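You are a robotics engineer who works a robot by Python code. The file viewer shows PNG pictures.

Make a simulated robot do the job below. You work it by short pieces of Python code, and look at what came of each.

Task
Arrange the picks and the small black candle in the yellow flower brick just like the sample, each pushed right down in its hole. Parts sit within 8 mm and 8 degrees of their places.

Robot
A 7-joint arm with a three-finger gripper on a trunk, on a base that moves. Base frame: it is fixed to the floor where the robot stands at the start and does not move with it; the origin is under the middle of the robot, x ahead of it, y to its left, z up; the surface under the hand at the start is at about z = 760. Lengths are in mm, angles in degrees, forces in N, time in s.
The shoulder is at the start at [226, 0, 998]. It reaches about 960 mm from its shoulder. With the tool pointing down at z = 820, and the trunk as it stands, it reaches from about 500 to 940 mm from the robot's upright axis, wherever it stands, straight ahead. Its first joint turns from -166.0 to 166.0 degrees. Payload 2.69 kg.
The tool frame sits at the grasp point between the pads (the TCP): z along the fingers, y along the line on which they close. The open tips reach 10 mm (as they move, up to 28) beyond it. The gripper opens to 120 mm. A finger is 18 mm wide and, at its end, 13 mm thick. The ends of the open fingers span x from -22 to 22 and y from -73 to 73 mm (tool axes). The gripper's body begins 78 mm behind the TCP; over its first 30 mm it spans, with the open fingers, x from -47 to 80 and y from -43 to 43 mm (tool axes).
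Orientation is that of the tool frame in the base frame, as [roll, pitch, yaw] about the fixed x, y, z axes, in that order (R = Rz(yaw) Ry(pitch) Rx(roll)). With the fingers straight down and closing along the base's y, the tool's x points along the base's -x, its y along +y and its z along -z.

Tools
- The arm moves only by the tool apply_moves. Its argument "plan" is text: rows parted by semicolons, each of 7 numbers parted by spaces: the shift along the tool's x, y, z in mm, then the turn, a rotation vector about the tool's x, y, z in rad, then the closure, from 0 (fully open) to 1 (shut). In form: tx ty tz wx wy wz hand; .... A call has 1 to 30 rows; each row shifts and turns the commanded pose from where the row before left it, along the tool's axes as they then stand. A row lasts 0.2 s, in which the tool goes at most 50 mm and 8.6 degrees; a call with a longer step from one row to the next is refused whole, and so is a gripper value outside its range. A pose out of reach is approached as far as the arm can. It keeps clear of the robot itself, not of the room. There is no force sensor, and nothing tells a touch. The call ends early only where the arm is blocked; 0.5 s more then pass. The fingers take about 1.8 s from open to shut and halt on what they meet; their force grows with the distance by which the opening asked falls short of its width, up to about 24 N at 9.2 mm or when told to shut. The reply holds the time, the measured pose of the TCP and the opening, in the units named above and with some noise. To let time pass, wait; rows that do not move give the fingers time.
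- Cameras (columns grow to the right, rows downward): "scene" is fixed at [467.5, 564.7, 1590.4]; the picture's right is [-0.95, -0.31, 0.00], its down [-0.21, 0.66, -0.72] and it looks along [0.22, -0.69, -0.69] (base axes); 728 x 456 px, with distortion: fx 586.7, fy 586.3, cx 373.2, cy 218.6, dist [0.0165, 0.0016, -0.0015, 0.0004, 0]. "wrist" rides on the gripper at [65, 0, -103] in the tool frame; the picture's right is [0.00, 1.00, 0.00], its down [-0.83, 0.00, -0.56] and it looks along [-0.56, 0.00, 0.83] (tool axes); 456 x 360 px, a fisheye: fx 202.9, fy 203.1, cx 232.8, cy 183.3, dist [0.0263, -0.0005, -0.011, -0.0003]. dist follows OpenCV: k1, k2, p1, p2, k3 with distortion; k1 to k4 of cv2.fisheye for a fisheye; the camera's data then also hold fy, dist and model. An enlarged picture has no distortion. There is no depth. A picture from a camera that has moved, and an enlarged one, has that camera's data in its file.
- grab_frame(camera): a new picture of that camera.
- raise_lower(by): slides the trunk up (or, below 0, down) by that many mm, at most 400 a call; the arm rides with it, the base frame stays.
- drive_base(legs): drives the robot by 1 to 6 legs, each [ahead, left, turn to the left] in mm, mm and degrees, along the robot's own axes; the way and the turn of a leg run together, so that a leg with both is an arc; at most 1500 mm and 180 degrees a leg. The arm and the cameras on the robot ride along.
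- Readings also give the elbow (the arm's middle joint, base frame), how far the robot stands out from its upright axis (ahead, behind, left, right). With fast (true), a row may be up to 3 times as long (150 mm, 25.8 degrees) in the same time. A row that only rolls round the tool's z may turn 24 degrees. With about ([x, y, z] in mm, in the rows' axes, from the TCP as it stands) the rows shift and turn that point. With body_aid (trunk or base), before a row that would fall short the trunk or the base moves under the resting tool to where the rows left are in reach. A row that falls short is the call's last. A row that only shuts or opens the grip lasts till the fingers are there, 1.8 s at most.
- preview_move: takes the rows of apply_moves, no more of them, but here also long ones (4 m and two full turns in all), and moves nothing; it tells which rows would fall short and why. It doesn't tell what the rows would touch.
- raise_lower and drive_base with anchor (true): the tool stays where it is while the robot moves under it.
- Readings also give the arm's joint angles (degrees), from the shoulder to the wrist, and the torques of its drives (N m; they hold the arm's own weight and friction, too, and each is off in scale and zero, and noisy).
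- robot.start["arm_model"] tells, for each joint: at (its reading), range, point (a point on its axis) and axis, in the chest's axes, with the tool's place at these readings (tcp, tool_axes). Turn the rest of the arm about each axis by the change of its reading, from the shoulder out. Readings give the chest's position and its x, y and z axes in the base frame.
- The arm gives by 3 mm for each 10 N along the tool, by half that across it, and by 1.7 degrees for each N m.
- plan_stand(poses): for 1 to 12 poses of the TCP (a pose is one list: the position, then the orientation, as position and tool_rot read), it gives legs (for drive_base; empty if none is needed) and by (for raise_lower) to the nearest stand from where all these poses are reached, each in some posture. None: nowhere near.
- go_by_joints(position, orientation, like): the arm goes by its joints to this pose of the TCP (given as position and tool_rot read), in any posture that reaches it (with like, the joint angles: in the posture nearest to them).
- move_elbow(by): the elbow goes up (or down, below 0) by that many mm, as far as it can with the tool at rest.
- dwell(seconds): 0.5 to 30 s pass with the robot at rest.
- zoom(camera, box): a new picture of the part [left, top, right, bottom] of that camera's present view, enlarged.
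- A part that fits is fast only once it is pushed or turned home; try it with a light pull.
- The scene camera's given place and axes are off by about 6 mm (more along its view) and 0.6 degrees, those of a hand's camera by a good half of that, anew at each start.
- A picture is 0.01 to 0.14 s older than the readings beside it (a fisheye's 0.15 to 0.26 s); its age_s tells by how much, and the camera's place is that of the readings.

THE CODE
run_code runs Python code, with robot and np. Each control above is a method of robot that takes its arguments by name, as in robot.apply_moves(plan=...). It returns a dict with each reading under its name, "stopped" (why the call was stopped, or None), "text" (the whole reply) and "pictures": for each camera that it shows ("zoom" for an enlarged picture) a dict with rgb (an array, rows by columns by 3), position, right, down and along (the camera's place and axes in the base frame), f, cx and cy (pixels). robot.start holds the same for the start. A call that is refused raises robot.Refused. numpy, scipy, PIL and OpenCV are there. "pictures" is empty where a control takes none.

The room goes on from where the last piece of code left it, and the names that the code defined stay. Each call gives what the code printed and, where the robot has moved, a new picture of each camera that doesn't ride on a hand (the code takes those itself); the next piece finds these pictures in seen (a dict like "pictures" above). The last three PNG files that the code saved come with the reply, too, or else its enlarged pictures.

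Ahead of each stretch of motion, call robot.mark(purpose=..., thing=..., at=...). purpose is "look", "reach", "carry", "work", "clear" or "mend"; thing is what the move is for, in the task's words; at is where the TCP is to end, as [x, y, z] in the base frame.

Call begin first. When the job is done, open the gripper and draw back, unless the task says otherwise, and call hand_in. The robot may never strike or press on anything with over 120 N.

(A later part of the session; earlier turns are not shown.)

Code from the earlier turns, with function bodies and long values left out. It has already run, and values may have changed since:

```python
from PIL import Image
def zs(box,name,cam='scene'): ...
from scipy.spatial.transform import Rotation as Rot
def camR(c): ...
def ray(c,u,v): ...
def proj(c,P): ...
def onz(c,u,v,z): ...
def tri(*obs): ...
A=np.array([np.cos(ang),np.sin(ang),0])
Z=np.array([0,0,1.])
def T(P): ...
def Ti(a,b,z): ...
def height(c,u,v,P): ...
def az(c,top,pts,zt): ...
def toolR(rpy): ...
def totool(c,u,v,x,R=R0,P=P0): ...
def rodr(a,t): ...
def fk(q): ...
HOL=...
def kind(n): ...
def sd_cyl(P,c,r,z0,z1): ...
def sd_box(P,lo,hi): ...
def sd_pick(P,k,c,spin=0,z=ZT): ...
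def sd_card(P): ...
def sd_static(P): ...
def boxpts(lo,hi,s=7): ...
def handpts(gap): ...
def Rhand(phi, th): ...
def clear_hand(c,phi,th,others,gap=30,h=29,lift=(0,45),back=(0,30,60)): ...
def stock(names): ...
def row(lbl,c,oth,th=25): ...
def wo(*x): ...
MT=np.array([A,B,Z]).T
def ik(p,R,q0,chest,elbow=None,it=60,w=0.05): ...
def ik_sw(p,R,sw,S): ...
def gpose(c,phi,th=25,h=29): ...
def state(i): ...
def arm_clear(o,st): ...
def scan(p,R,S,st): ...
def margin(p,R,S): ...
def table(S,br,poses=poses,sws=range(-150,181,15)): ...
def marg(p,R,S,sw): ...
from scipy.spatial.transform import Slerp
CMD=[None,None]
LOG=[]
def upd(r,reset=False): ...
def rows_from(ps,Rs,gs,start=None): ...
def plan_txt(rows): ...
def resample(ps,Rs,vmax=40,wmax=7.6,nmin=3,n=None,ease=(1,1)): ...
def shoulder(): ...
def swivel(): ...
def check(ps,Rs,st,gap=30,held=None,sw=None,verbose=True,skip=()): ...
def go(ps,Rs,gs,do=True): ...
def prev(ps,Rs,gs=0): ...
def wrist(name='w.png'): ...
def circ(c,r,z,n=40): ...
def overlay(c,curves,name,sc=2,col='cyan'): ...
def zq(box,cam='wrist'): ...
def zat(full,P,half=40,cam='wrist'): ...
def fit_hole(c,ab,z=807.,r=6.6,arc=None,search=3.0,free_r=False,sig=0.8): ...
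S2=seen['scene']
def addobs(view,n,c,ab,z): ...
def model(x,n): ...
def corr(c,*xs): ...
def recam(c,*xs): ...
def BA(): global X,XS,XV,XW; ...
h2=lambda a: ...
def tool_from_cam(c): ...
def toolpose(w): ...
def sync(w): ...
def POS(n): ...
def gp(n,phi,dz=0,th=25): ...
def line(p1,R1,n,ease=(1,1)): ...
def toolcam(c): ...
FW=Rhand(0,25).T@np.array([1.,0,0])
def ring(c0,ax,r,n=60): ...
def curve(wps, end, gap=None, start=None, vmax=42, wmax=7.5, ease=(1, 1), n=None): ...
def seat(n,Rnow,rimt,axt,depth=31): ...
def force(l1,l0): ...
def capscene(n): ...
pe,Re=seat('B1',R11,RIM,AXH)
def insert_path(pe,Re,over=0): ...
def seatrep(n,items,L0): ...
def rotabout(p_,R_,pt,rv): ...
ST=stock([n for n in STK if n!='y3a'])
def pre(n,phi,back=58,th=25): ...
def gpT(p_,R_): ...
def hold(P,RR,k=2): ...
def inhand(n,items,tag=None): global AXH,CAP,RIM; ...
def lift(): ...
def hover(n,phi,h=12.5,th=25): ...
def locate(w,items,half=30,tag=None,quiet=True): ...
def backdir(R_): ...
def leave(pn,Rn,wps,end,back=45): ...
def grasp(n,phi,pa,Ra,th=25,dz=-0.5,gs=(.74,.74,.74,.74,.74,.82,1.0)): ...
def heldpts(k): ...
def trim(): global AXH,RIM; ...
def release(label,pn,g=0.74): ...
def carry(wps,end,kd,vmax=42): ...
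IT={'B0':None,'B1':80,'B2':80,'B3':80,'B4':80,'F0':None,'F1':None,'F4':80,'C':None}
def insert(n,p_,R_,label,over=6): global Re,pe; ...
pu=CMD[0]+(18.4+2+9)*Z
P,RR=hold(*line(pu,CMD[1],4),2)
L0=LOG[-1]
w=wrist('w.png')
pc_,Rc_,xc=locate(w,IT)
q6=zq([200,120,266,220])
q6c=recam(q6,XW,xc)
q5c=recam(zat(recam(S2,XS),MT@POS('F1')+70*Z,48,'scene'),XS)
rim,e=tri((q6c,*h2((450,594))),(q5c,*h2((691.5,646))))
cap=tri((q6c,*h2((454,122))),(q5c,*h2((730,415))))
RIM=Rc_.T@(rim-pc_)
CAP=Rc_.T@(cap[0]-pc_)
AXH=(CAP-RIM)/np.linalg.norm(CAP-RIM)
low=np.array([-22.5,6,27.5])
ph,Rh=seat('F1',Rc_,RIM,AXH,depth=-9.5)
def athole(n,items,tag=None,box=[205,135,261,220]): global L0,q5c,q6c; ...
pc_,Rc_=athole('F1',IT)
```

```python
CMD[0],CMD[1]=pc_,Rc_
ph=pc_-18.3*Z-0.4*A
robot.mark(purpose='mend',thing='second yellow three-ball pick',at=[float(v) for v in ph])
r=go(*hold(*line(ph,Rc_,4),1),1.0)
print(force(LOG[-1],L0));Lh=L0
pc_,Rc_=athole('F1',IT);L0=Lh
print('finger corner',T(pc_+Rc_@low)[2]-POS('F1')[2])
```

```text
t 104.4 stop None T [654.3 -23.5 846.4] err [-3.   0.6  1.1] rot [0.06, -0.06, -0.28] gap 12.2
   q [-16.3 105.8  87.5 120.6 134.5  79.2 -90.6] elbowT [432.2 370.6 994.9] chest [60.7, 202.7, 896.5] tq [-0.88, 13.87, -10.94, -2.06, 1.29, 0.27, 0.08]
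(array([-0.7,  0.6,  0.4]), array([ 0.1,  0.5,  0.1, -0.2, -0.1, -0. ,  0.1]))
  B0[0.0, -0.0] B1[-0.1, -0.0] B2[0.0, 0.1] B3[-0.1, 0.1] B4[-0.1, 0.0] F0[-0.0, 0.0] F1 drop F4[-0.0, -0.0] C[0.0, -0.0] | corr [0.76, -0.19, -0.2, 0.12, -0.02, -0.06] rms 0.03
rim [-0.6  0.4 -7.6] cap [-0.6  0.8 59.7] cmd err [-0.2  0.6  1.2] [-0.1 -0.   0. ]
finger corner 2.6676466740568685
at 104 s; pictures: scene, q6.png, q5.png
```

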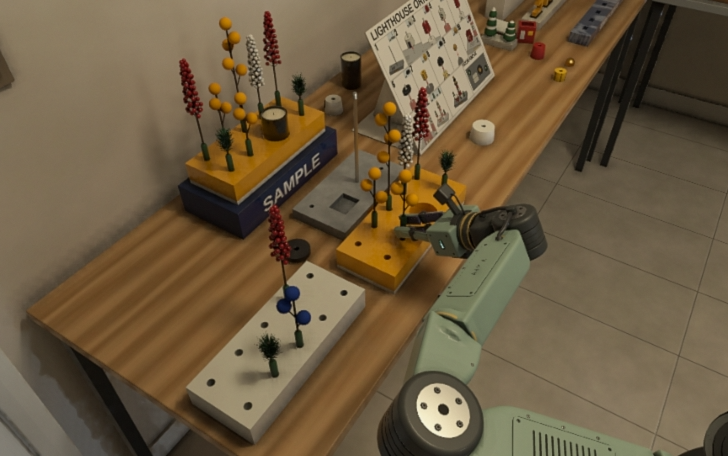

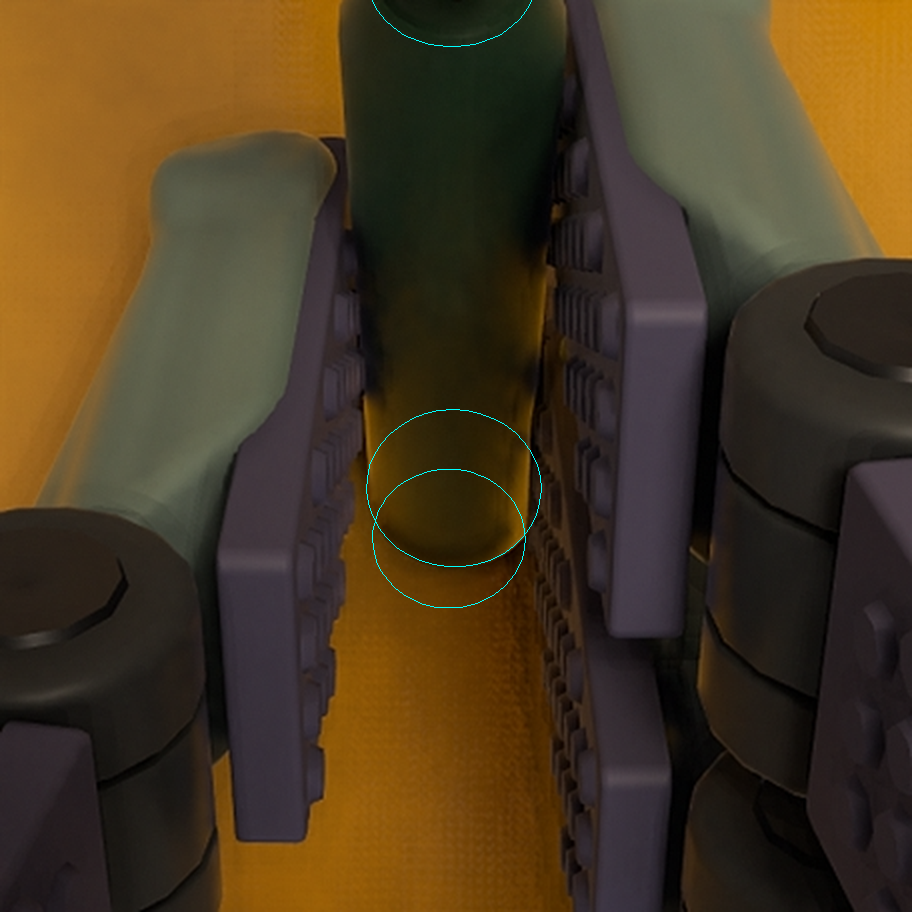

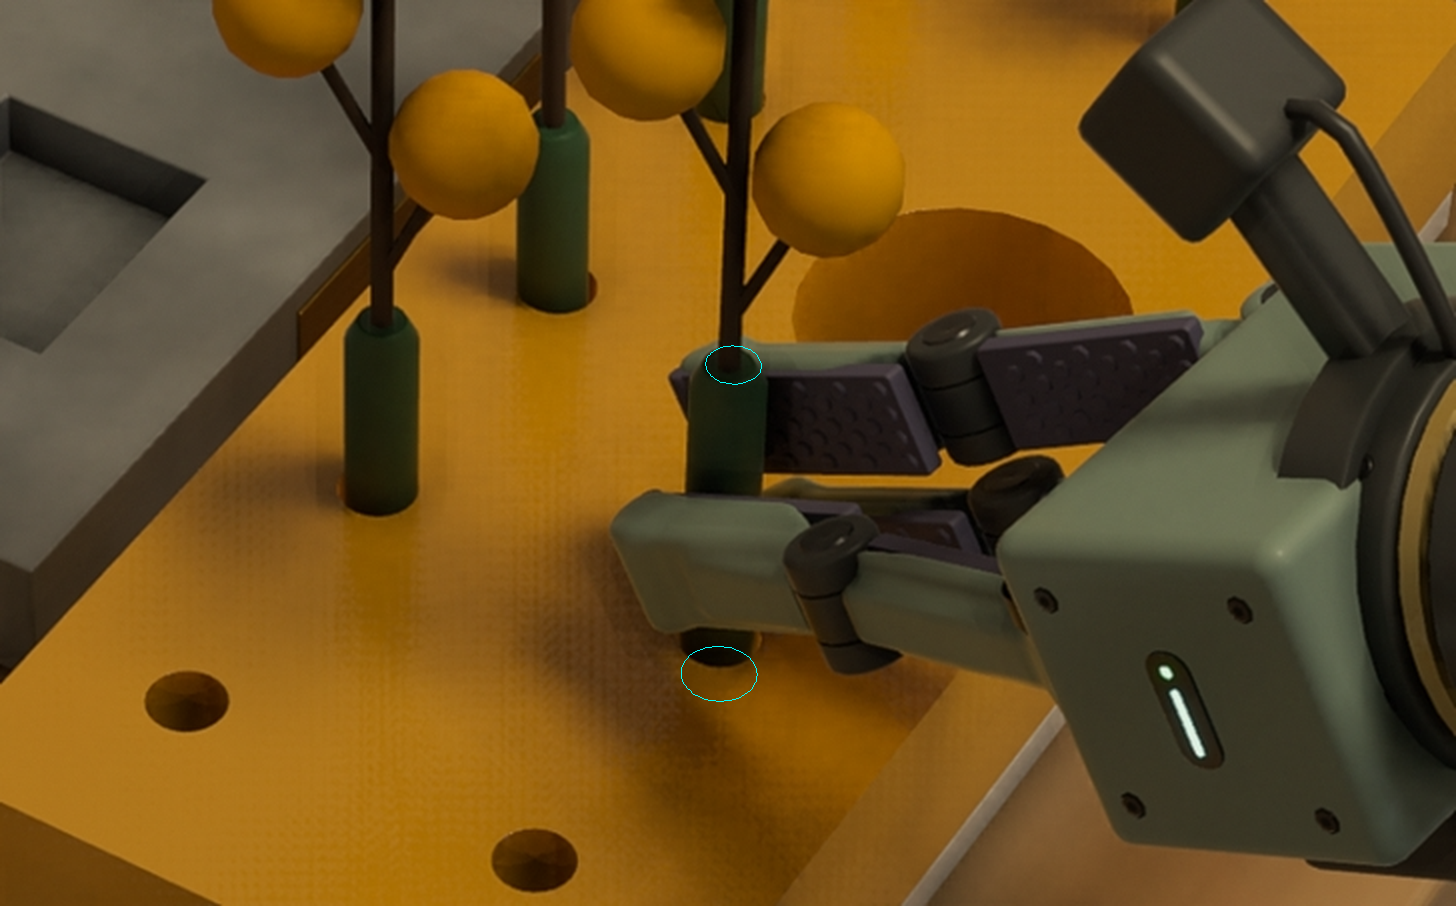

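```python
r=go([CMD[0]]*3,[CMD[1]]*3,0.872)
q=zq([190,110,280,240]);Image.fromarray(q['rgb']).resize((912,912),Image.LANCZOS).save('q6.png')
c=capscene('F1');overlay(c,[circ(POS(k),4.2,POS(k)[2]+37) for k in('F1','B1')],'q5.png',2)
```

```text
t 105.3 stop None T [654.  -23.2 846.4] err [-3.3  0.9  1.1] rot [0.06, -0.06, -0.28] gap 15.4
   q [-16.3 105.7  87.4 120.7 134.5  79.2 -90.6] elbowT [427.6 374.  992.9] chest [60.7, 202.8, 896.5] tq [-1.06, 13.61, -10.58, -1.89, 1.28, 0.07, -0.01]
at 105 s; pictures: scene, q6.png, q5.png
```

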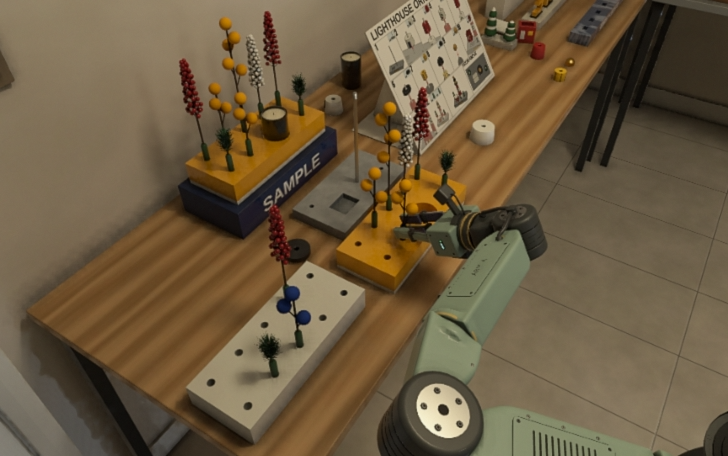

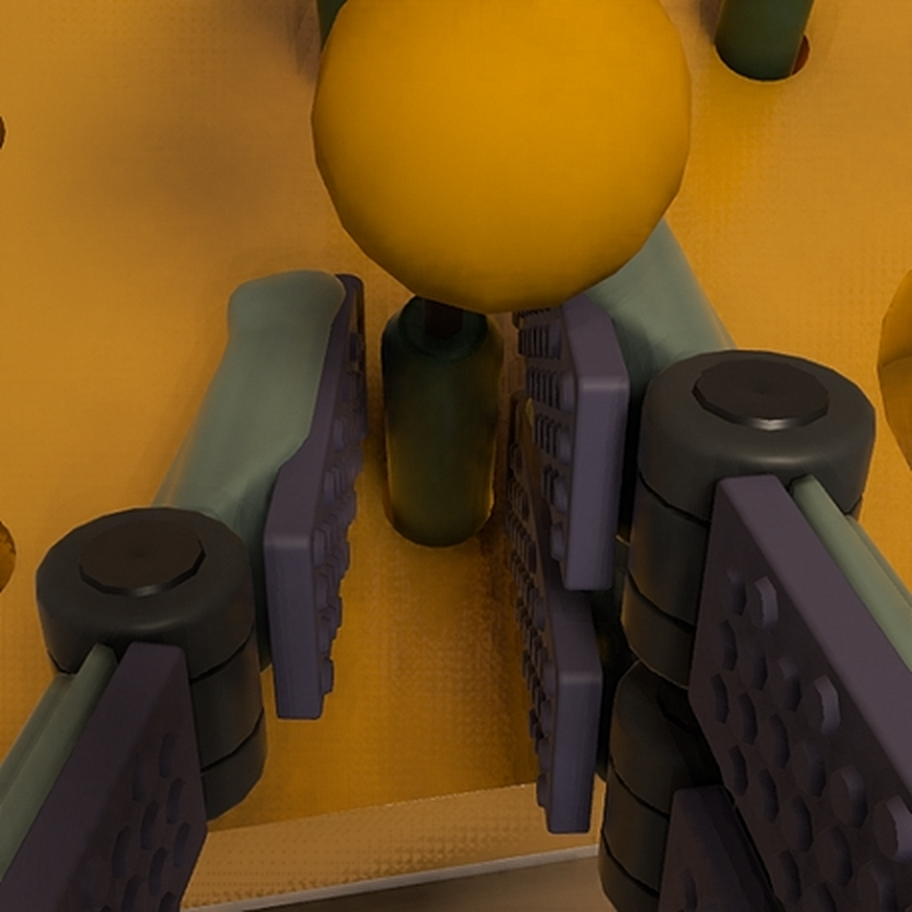

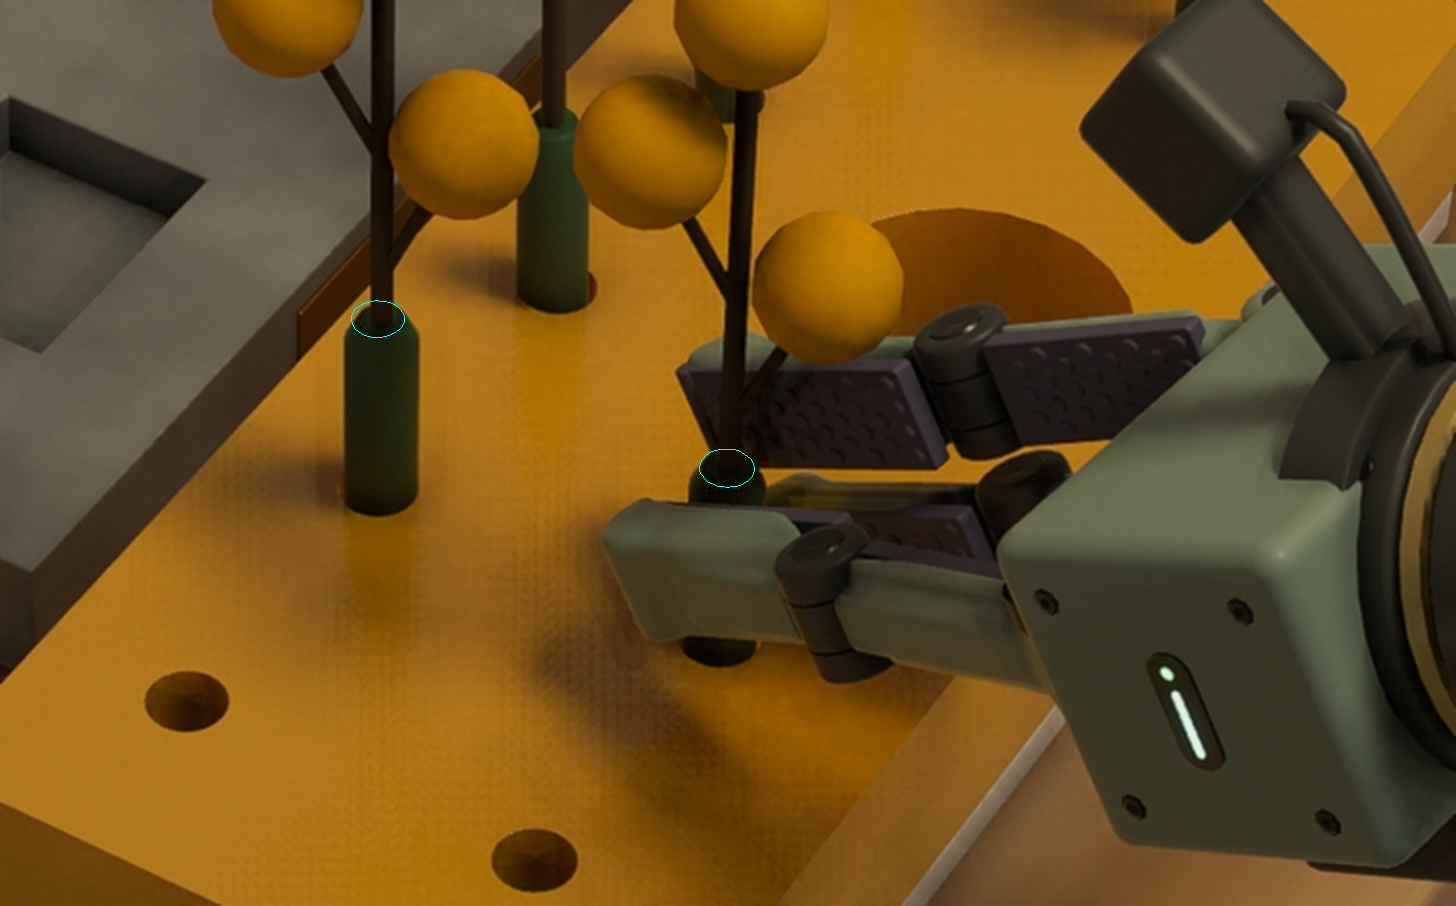

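```python
c0,Re=CMD[0].copy(),CMD[1].copy()
robot.mark(purpose='work',thing='second yellow three-ball pick',at=[float(v) for v in c0])
r=go([c0,c0-3*Z,c0-5.5*Z,c0-5.5*Z],[Re]*4,1.0);print(force(LOG[-1],L0)[0])
c=capscene('F1');overlay(c,[circ(POS(k),4.2,POS(k)[2]+37) for k in('F1','B1')],'q5.png',2)
pn=c0+2.5*Z
end=pre('red2',16);g1=gpT(end[0]-60*end[1][:,2],end[1])
P,RR=leave(pn,Re,[(612,80,868,3),tuple(g1+[0,-5,0])+(14,25)],end,back=28)
r=release('second yellow three-ball pick',pn)
robot.mark(purpose='reach',thing='second red berry pick',at=[float(v) for v in gp('red2',16)[0]])
r=go(P,RR,0.74)
w=wrist('w.png')
ITS={'white':None,'red1':None,'y3a':None,'pine1':80,'blue':90,'y3b':None,'red2':90,'empty':None,'pine2':None,'y5':None}
pa,Ra,xa=locate(w,ITS,tag='Wp')
print('cmd err',T(pa-CMD[0]),MT.T@np.degrees(Rot.from_matrix(Ra@CMD[1].T).as_rotvec()))
```

```text
t 106.7 stop None T [653.6 -22.6 845.8] err [-3.6  1.4  6. ] rot [0.06, -0.67, -0.01] gap 12.2
   q [-16.3 105.5  87.8 121.  135.7  79.4 -91.1] elbowT [428.4 371.2 995.2] chest [59.9, 204.4, 895.7] tq [-0.72, 10.02, -5.16, -0.6, -0.69, -0.09, 0.03]
[  1.4  -1.  -10.8]
clear: [(('hand', 'F1'), (5.4, 0)), (('hand', 'brick'), (6.7, 0)), (('hand', 'holder'), (26.9, 9)), (('hand', 'red2'), (32.3, 9))]
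rows 12 max 38.0 5.2
every row is in reach
t 107.6 stop None T [653.7 -24.  846.1] err [-3.5  0.1 -1.7] rot [0.21, -0.08, -0.02] gap 31.1
   q [-16.4 106.3  87.8 120.8 134.4  78.8 -91.1] elbowT [428.8 372.8 999.1] chest [60.2, 203.5, 897.7] tq [-0.94, 13.87, -11.17, -1.99, 1.24, 0.23, 0.0]
t 110.5 stop None T [704.2 181.5 869.3] err [1.3 2.  0.9] rot [0.28, 0.08, 0.03] gap 31.1
   q [-33.6 108.1  88.3 121.9 138.8  87.1 -97.3] elbowT [ 372.   457.  1010.8] chest [60.5, 203.3, 895.9] tq [-1.35, 13.21, -10.54, -1.91, 1.4, 0.33, -0.03]
  white[0.2, 0.1] red1[-0.0, -0.0] y3a[-0.0, -0.0] pine1[-0.0, -0.0] blue[-0.0, 0.0] y3b[0.0, 0.0] red2[-0.1, -0.0] empty[0.0, -0.0] pine2 drop y5 drop | corr [0.55, -0.9, -0.26, 0.11, -0.1, -0.1] rms 0.03
cmd err [3.6 2.  0.8] [0.1 0.1 0.2]
at 111 s; pictures: scene, q5.png, w.png
```

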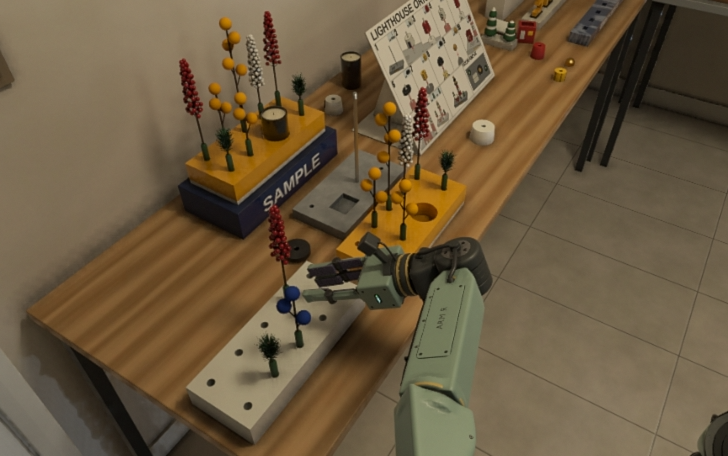

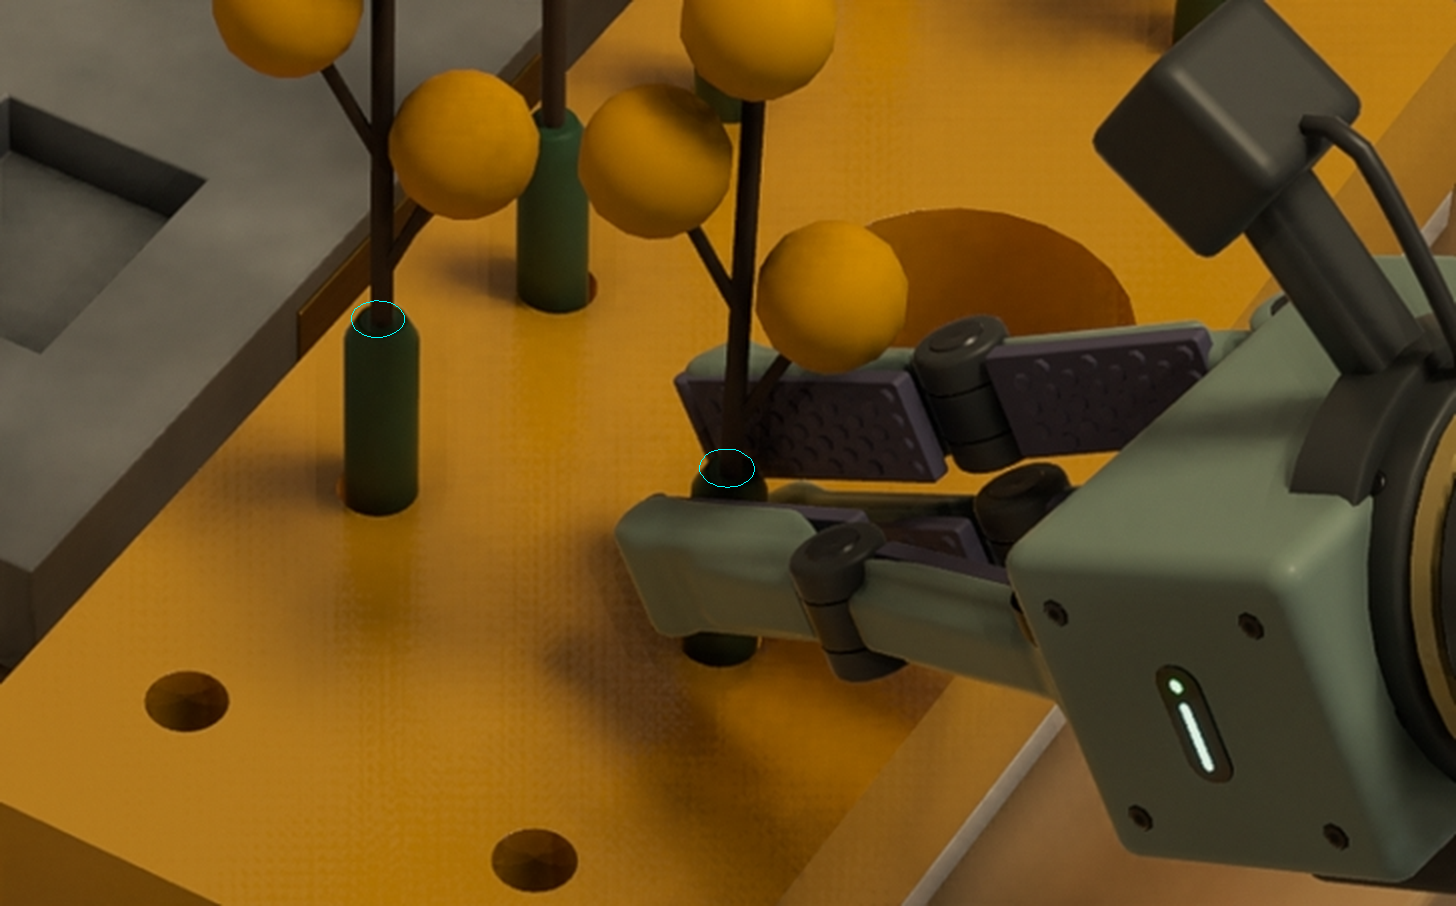

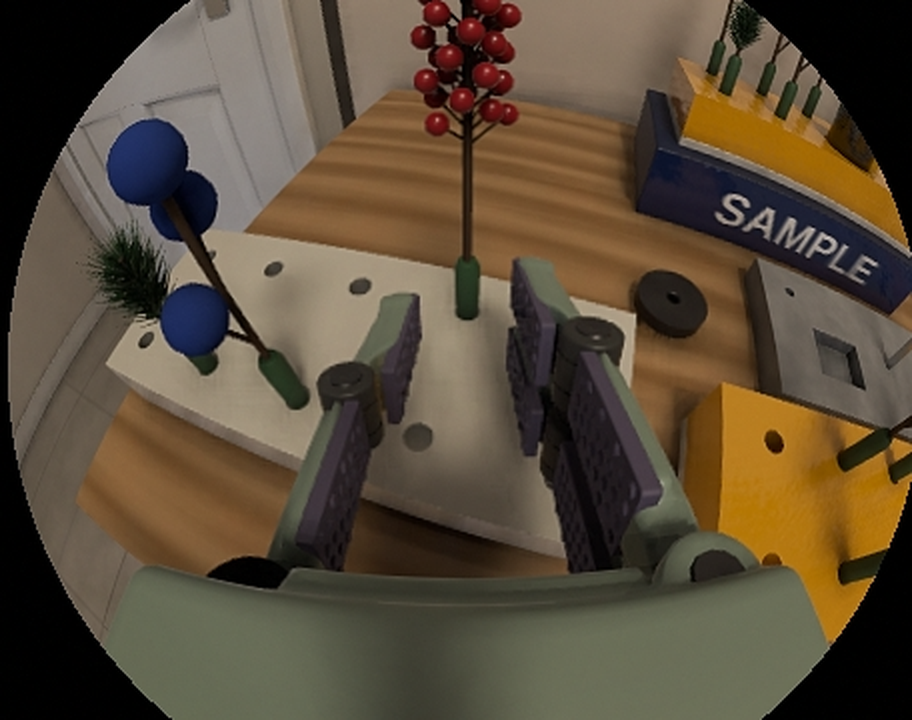

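```python
def grasp2(n,phi,pa,Ra,items,th=25,dz=-0.2,g=.74):
    CMD[0],CMD[1]=pa,Ra;pg,Rg=gp(n,phi,dz=dz,th=th)
    P,RR=hold(*line(pg,Rg,5),1)
    go(P,RR,g)
    w=wrist(None);p_,R_,x_=locate(w,items);e=pg-p_;print('before closing',T(e))
    assert np.linalg.norm(e)<5
    c=CMD[0]+(e if np.linalg.norm(e)>0.9 else 0)
    go([c,c],[Rg,Rg],[.82,1.0]);CMD[0]=pg
grasp2('red2',16,pa,Ra,ITS)
pb,Rb=inhand('red2',{k:v for k,v in ITS.items() if k!='red2'},'Wq');trim()
del ST['red2']
g0=gpT(CMD[0],CMD[1]);d_=Rhand(16,0)[:,2]
for ph_ in (-18,-24,-30): print(ph_,clear_hand(HOL['B0'],ph_,25,ST,h=26))
end=hover('B0',-24,h=12.5)
P,RR=carry([tuple(g0-60*d_+[0,0,60])+(10,),(672,70,895,-24)],end,'red',vmax=34)
for p_,R_ in zip(P[::2],RR[::2]): print(gpT(p_,R_),ik_sw(p_,R_,78,shoulder())[0][0])
```

```text
t 111.8 stop None T [749.7 192.3 844.5] err [-3.7 -1.7  2.3] rot [0.3, 0.19, -0.08] gap 31.1
   q [-31.6 105.   92.6 114.5 143.   81.8 -95.2] elbowT [379.8 452.  989.8] chest [60.6, 203.2, 895.9] tq [-0.81, 14.9, -10.97, -1.37, 1.47, 0.27, -0.01]
  white[0.0, -0.0] red1[-0.0, -0.0] y3a drop pine1[0.0, 0.0] blue[-0.0, -0.1] y3b[0.0, -0.2] red2[-0.1, 0.1] empty[-0.0, 0.0] pine2 drop y5 drop | corr [-0.89, 0.46, -1.9, 0.0, -0.01, -0.06] rms 0.05
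before closing [ 3.8  1.7 -2.6]
t 112.7 stop None T [751.1 194.  841.2] err [-6.1 -1.6  1.6] rot [0.3, 0.19, -0.08] gap 12.1
   q [-31.6 104.7  92.9 114.2 143.4  81.4 -95.1] elbowT [383.4 454.9 986.5] chest [60.6, 203.3, 895.9] tq [-0.97, 15.44, -11.31, -1.63, 1.45, 0.39, 0.02]
  white[0.0, -0.1] red1[0.0, 0.0] y3a drop pine1 drop blue[-0.0, 0.1] y3b[0.0, -0.1] empty[0.0, 0.1] pine2 drop y5[-0.0, 0.0] | corr [-0.04, -0.91, 0.69, 0.04, -0.07, -0.13] rms 0.04
cmd err [ 1.   0.  -1.8] [0.1 0.1 0.1]
rim,cap in tool [-49.9  -0.1  42.7] [10.8 -0.3 14.3]
-18 (np.float64(15.447521024458077), 'B1')
-24 (np.float64(14.995269064307877), 'B1')
-30 (np.float64(15.039985254680172), 'B1')
clear: [(('held', 'brick'), (7.9, 9)), (('hand', 'B1'), (16.7, 9)), (('held', 'holder'), (18.6, 0)), (('hand', 'F1'), (26.0, 9)), (('held', 'B1'), (26.6, 9))]
rows 17 max 30.5 6.8
every row is in reach
[771.2 199.1 837.5] [-31.5 103.5  91.2 113.9 143.7  82.1 -93.5]
[771.2 199.1 863.5] [-31.9 105.2  88.5 113.1 140.7  82.4 -91.5]
[771.2 199.1 887.5] [-32.1 106.8  86.  112.2 138.1  82.6 -89.5]
[743.  187.4 890.4] [-35.2 107.2  83.9 118.4 137.2  81.9 -89.4]
[702.2 146.5 893.8] [-40.3 107.5  80.6 127.  135.4  73.7 -85.9]
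[687.9  99.3 893.5] [-42.  107.5  80.  128.6 133.7  61.4 -79.6]
[714.8  45.8 884. ] [-35.9 106.8  83.9 121.4 133.7  51.9 -74.1]
[738.6  27.6 877.5] [-31.6 106.2  86.2 116.3 134.5  50.2 -73.1]
[738.6  27.6 877.5] [-31.6 106.2  86.2 116.3 134.5  50.2 -73.1]
at 113 s; pictures: scene, q6.png
```

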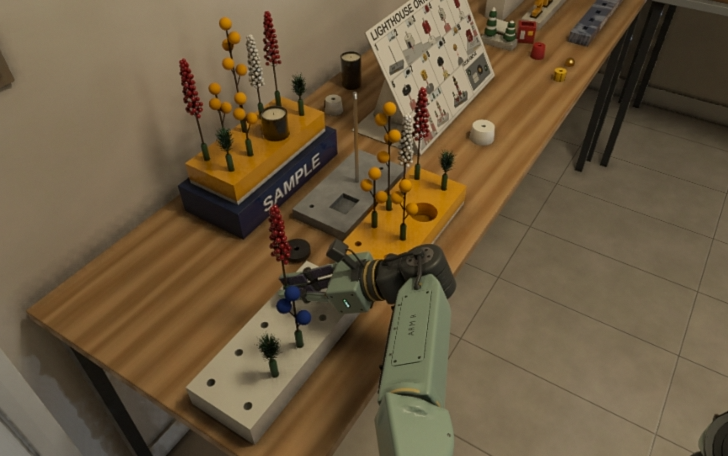

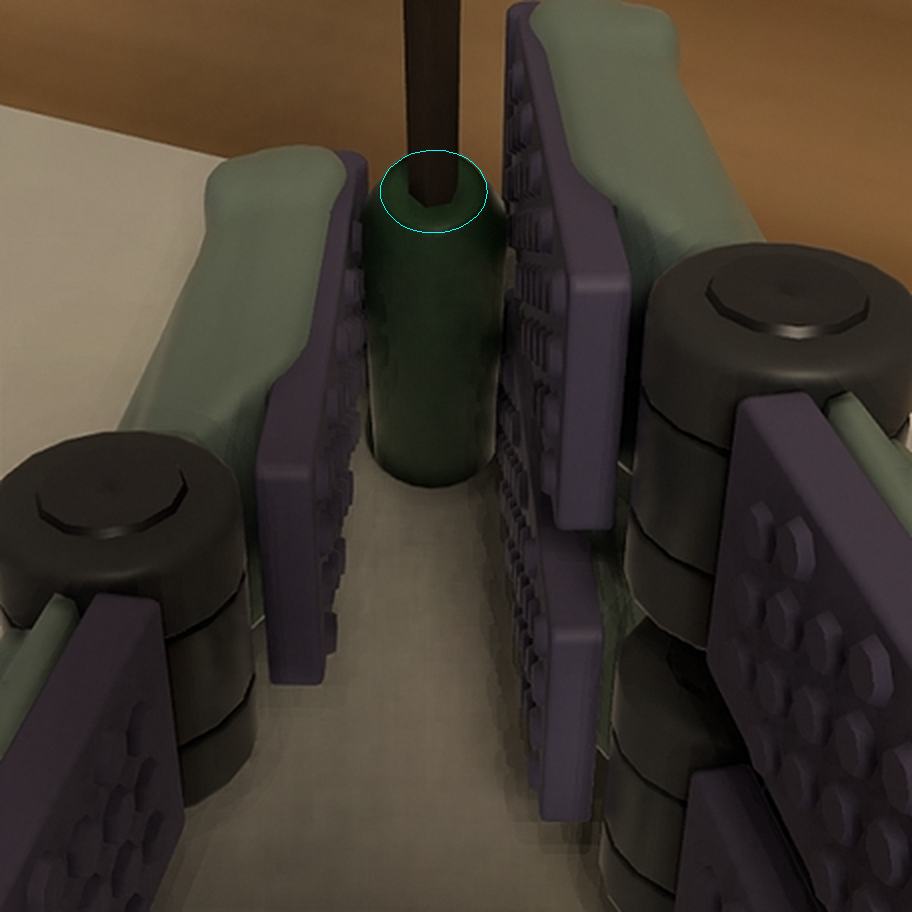

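```python
robot.mark(purpose='carry',thing='second red berry pick',at=[float(v) for v in gp('B0',-24)[0]])
P,RR=hold(P,RR,1)
r=go(P,RR,1.0)
IT={'B0':None,'B1':80,'B2':80,'B3':80,'B4':80,'F0':None,'F1':80,'F4':80,'C':None}
pc_,Rc_=athole('B0',IT,'Wr',box=[210,150,256,220])
```

```text
t 116.4 stop None T [718.4  36.5 881.2] err [-3.2  1.3 -4.9] rot [0.35, -0.04, -0.31] gap 12.1
   q [-32.1 103.8  85.5 117.  135.4  51.5 -71.4] elbowT [378.7 456.8 985.9] chest [60.3, 204.2, 897.4] tq [-1.02, 14.11, -11.97, -1.46, 1.15, -0.49, 0.0]
  B0[0.1, -0.0] B1 drop B2[-0.0, 0.1] B3 drop B4[0.0, -0.1] F0[-0.0, -0.0] F1 drop F4[-0.0, -0.1] C drop | corr [1.09, -0.41, 2.27, 0.06, 0.03, -0.02] rms 0.03
rim [-0.4 -0.1  8. ] cap [-0.3 -0.2 75. ] cmd err [-0.2 -0.1 -4.5] [ 0.1  0.1 -0.3]
at 116 s; pictures: scene, q6.png, q5.png
```

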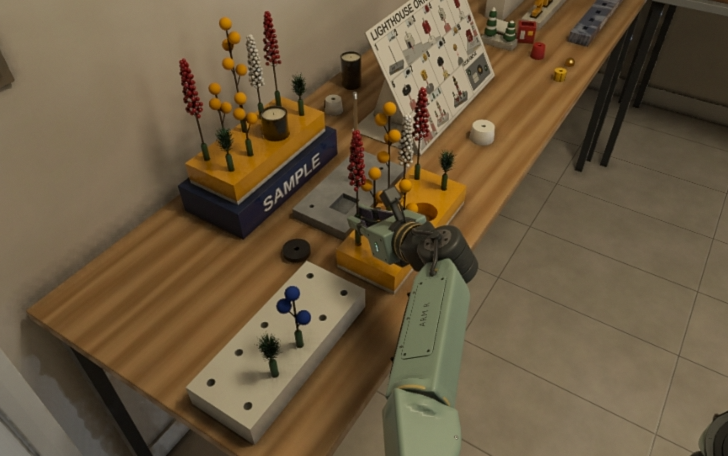

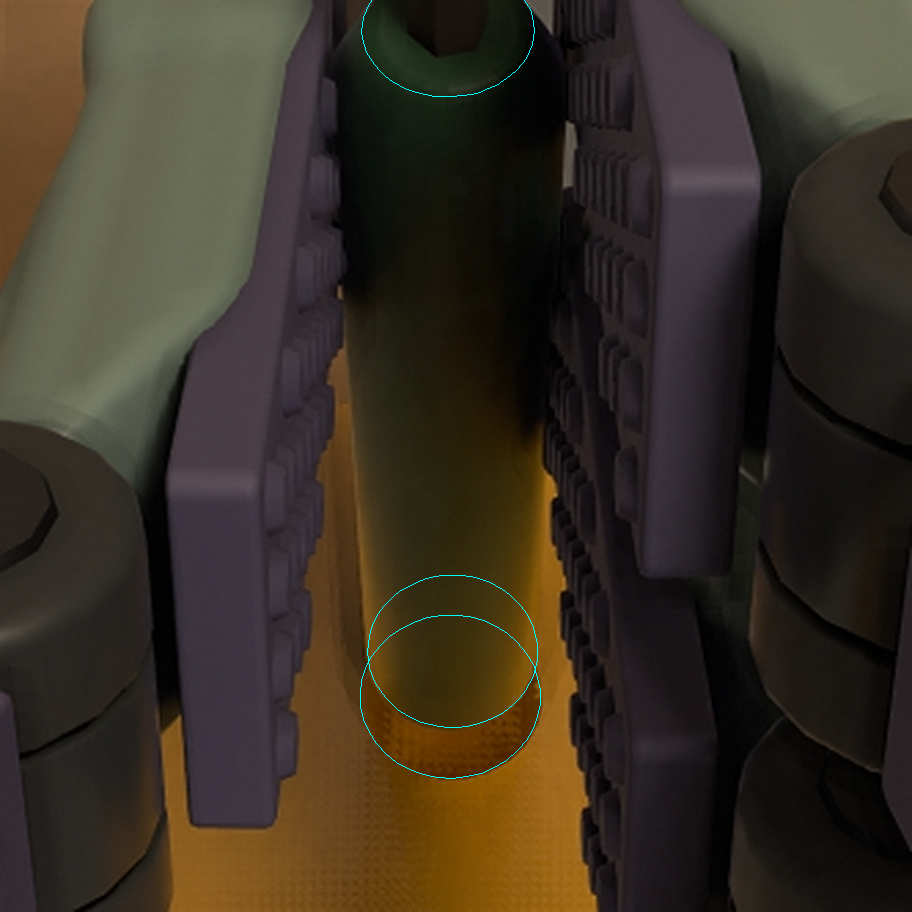

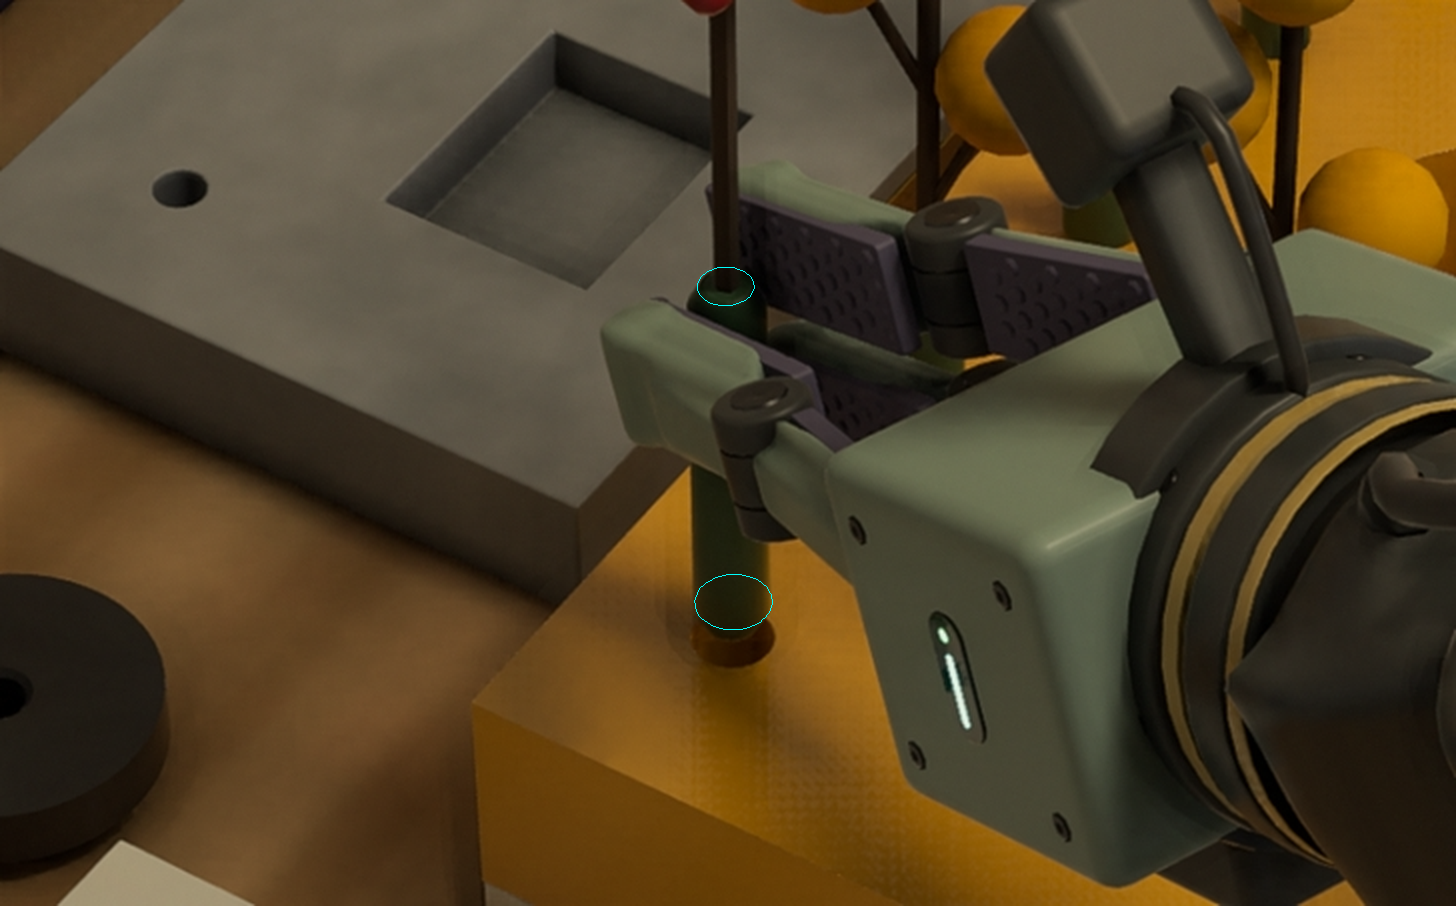

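```python
def insert2(n,p_,R_,label,over=6):
    global pe,Re
    CMD[0],CMD[1]=p_,R_;pe,Re=seat(n,R_,RIM,AXH,depth=30.3)
    d=pe-p_;h=-d[2];lat=d*[1,1,0];h1=h-30.3+3
    robot.mark(purpose='work',thing=label,at=[float(v) for v in pe])
    fl=[.6,1,1,1];zs_=[.12*h1,.35*h1,.7*h1,h1]
    go(np.array([p_+lat*f-z_*Z for f,z_ in zip(fl,zs_)]),Slerp([0,1],Rot.from_matrix([R_,Re]))(fl).as_matrix(),1.0)
    F=force(LOG[-1],L0)[0];print('entry force',F)
    if F[2]<-4.5: print('CAUGHT');return False
    zs_=[h1+8,h1+18,h-2,h+over*.6,h+over,h+over]
    go(np.array([p_+lat-z_*Z for z_ in zs_]),[Re]*len(zs_),1.0);return True
RIM=RIM+0.6*FW;AXH=(CAP-RIM)/np.linalg.norm(CAP-RIM)
ok=insert2('B0',pc_,Rc_,'second red berry pick')
pd_,Rd_=seatrep('B0',IT,L0)
ST['B0']=('red',HOL['B0'],0)
pn=pe+2.2*Z
end=pre('pine1',-12,back=58,th=21);g1=gpT(end[0]-35*end[1][:,2],end[1])
P,RR=leave(pn,Re,[(622,170,868,-18,24),tuple(g1+[2,-8,0])+(-12,21)],end,back=50)
for p_,R_ in zip(P[::2],RR[::2]): print(gpT(p_,R_),ik_sw(p_,R_,85,shoulder())[0][0])
```

```text
t 117.5 stop None T [720.2  35.2 872.6] err [-1.4 -0.1  1.9] rot [0.1, -0.49, -0.04] gap 12.1
   q [-31.8 102.8  86.3 117.2 137.   51.7 -71.9] elbowT [383.2 455.6 981.6] chest [60.4, 204.3, 897.4] tq [-0.68, 13.22, -11.81, -1.44, 1.13, -0.46, -0.02]
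entry force [ 1.1 -0.7 -0.9]
t 118.9 stop None T [718.5  34.4 842.9] err [-3.1 -0.9  5.5] rot [0.08, -0.81, -0.07] gap 12.1
   q [-31.5  99.4  89.3 118.  142.9  51.8 -74. ] elbowT [390.3 461.7 960.2] chest [59.4, 202.6, 899.1] tq [-0.01, 11.1, -5.61, 0.15, -0.33, 0.07, 0.03]
  B0 drop B1 drop B2[-0.0, 0.1] B3[-0.1, -0.0] B4 drop F0 drop F1[-0.0, 0.0] F4 drop C drop | corr [1.03, -2.01, 0.41, 0.01, -0.07, -0.11] rms 0.02
cap [ 0.1 -0.8 36.7] rim [  1.1  -1.  -30.3] cmd err [ 0.1 -0.8  5.7] rot [-0.2 -0.9  0.1]
force (array([  0.7,  -1.1, -10.2]), array([0.4, 0.1, 0.6, 0.6, 0.3, 0.1, 0. ]))
clear: [(('hand', 'brick'), (5.8, 0)), (('hand', 'B0'), (9.4, 0)), (('hand', 'B1'), (21.3, 0)), (('hand', 'pine1'), (24.7, 11)), (('hand', 'F1'), (31.6, 0)), (('hand', 'holder'), (34.7, 3))]
rows 14 max 38.3 1.8
every row is in reach
[732.4  30.4 838.7] [-31.9  97.6  86.9 118.5 140.7  53.4 -70.8]
[686.4  57.6 852. ] [-39.1  98.4  84.  128.2 140.1  56.2 -72.8]
[644.5 120.7 862.7] [-51.6  98.9  80.5 137.7 137.9  56.5 -73.1]
[624.8 195.3 867.3] [-65.5  99.   78.8 142.  135.3  51.1 -69.8]
[620.3 272.5 868.1] [-77.9  98.7  79.9 141.3 132.9  41.7 -63.7]
[639.9 334.  859.6] [-82.3  97.9  83.6 135.6 132.2  34.  -58. ]
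[648.4 336.3 856. ] [-81.2  97.7  84.4 134.2 133.   33.6 -58.1]
at 119 s; pictures: scene, q6.png, q5.png
```

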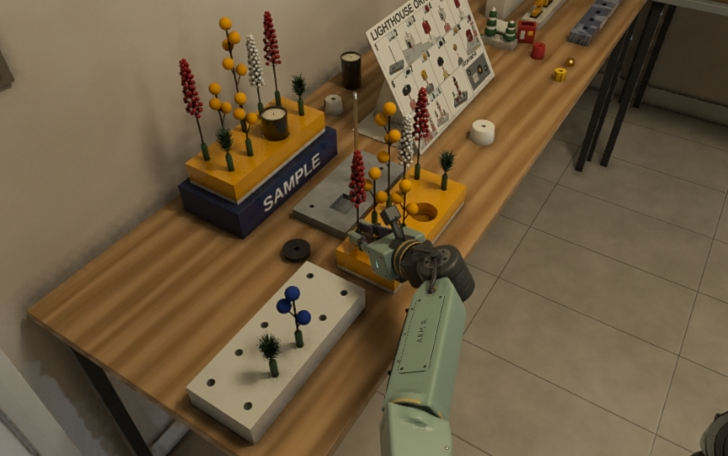

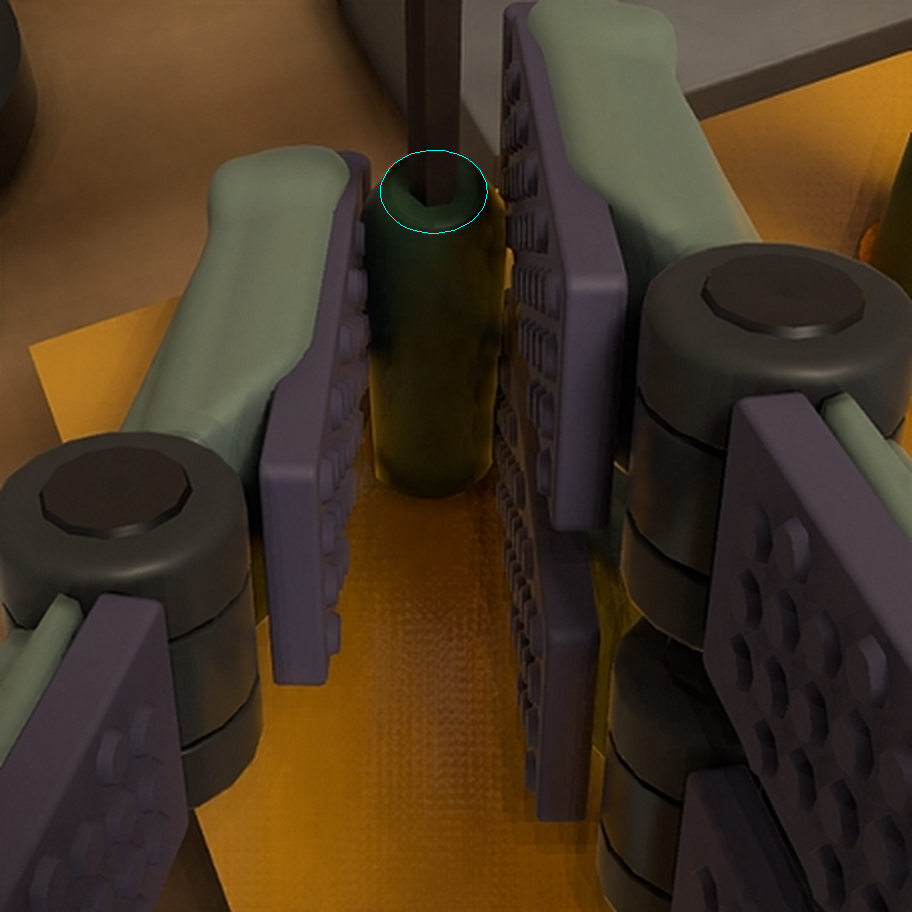

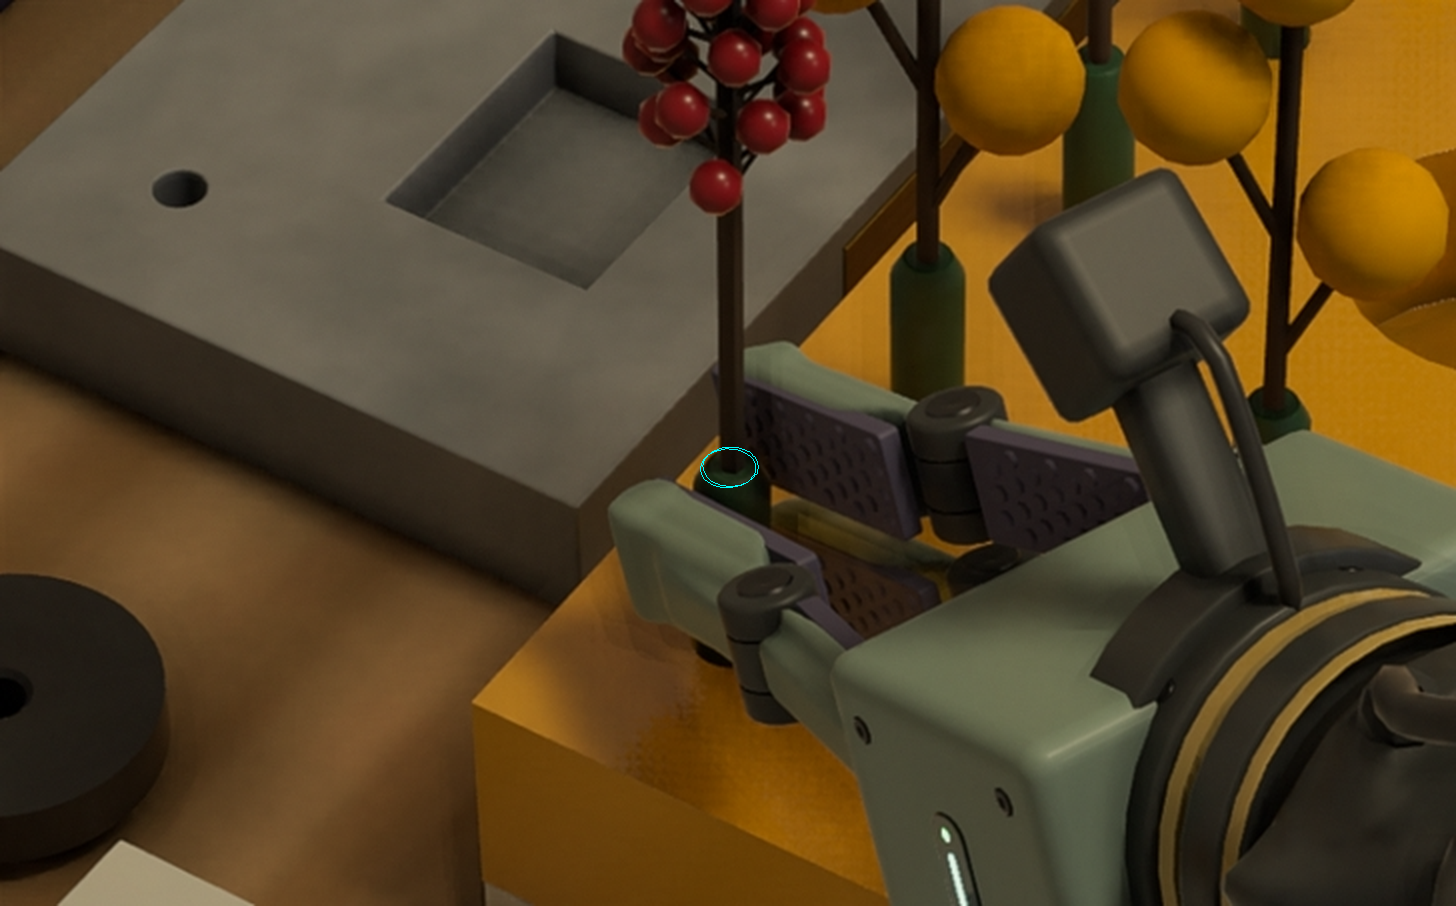

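```python
r=release('second red berry pick',pn)
robot.mark(purpose='reach',thing='second pine pick',at=[float(v) for v in gp('pine1',-12,th=19)[0]])
P,RR=hold(P,RR,1)
r=go(P,RR,np.interp(np.arange(len(P)),[4,10],[.74,.67]))
w=wrist('w.png')
ITS={'white':None,'red1':None,'y3a':None,'pine1':90,'blue':90,'y3b':None,'red2':None,'empty':None,'pine2':None,'y5':None}
pa,Ra,xa=locate(w,ITS,tag='Ws')
print('cmd err',T(pa-CMD[0]),MT.T@np.degrees(Rot.from_matrix(Ra@CMD[1].T).as_rotvec()))
c=recam(zq([335,80,475,265],'scene'),XS);overlay(c,[circ(POS(k),4.2,POS(k)[2]+37) for k in('F4','B4','B3','B2','B1','B0','F1')],'q5.png',2)
```

```text
t 119.7 stop None T [719.5  34.8 848.4] err [-2.2 -0.5  2.8] rot [0.23, -0.11, -0.03] gap 30.8
   q [-31.5 100.3  88.6 117.8 140.9  51.8 -73.2] elbowT [384.5 456.  964. ] chest [59.8, 202.4, 898.8] tq [-0.85, 14.05, -12.05, -1.06, 0.96, -0.54, 0.03]
t 122.8 stop None T [627.7 341.4 866.5] err [-1.9  1.1  3.1] rot [0.26, -0.16, -0.05] gap 39.9
   q [-82.1  99.   83.9 134.5 132.4  33.1 -58.5] elbowT [113.8 591.5 955.9] chest [59.9, 204.1, 895.8] tq [-0.74, 10.53, -10.74, -1.25, 0.77, -0.97, -0.04]
  white[0.1, 0.0] red1 drop y3a[-0.0, -0.0] pine1[-0.0, -0.0] blue drop y3b[0.0, -0.0] red2[-0.2, -0.0] empty[0.0, -0.0] pine2[0.1, -0.0] y5[-0.0, -0.0] | corr [-0.14, -0.28, -0.1, 0.1, 0.05, 0.03] rms 0.04
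cmd err [0.  1.7 2. ] [ 0.1 -0.1  0.1]
at 123 s; pictures: scene, w.png, q5.png
```

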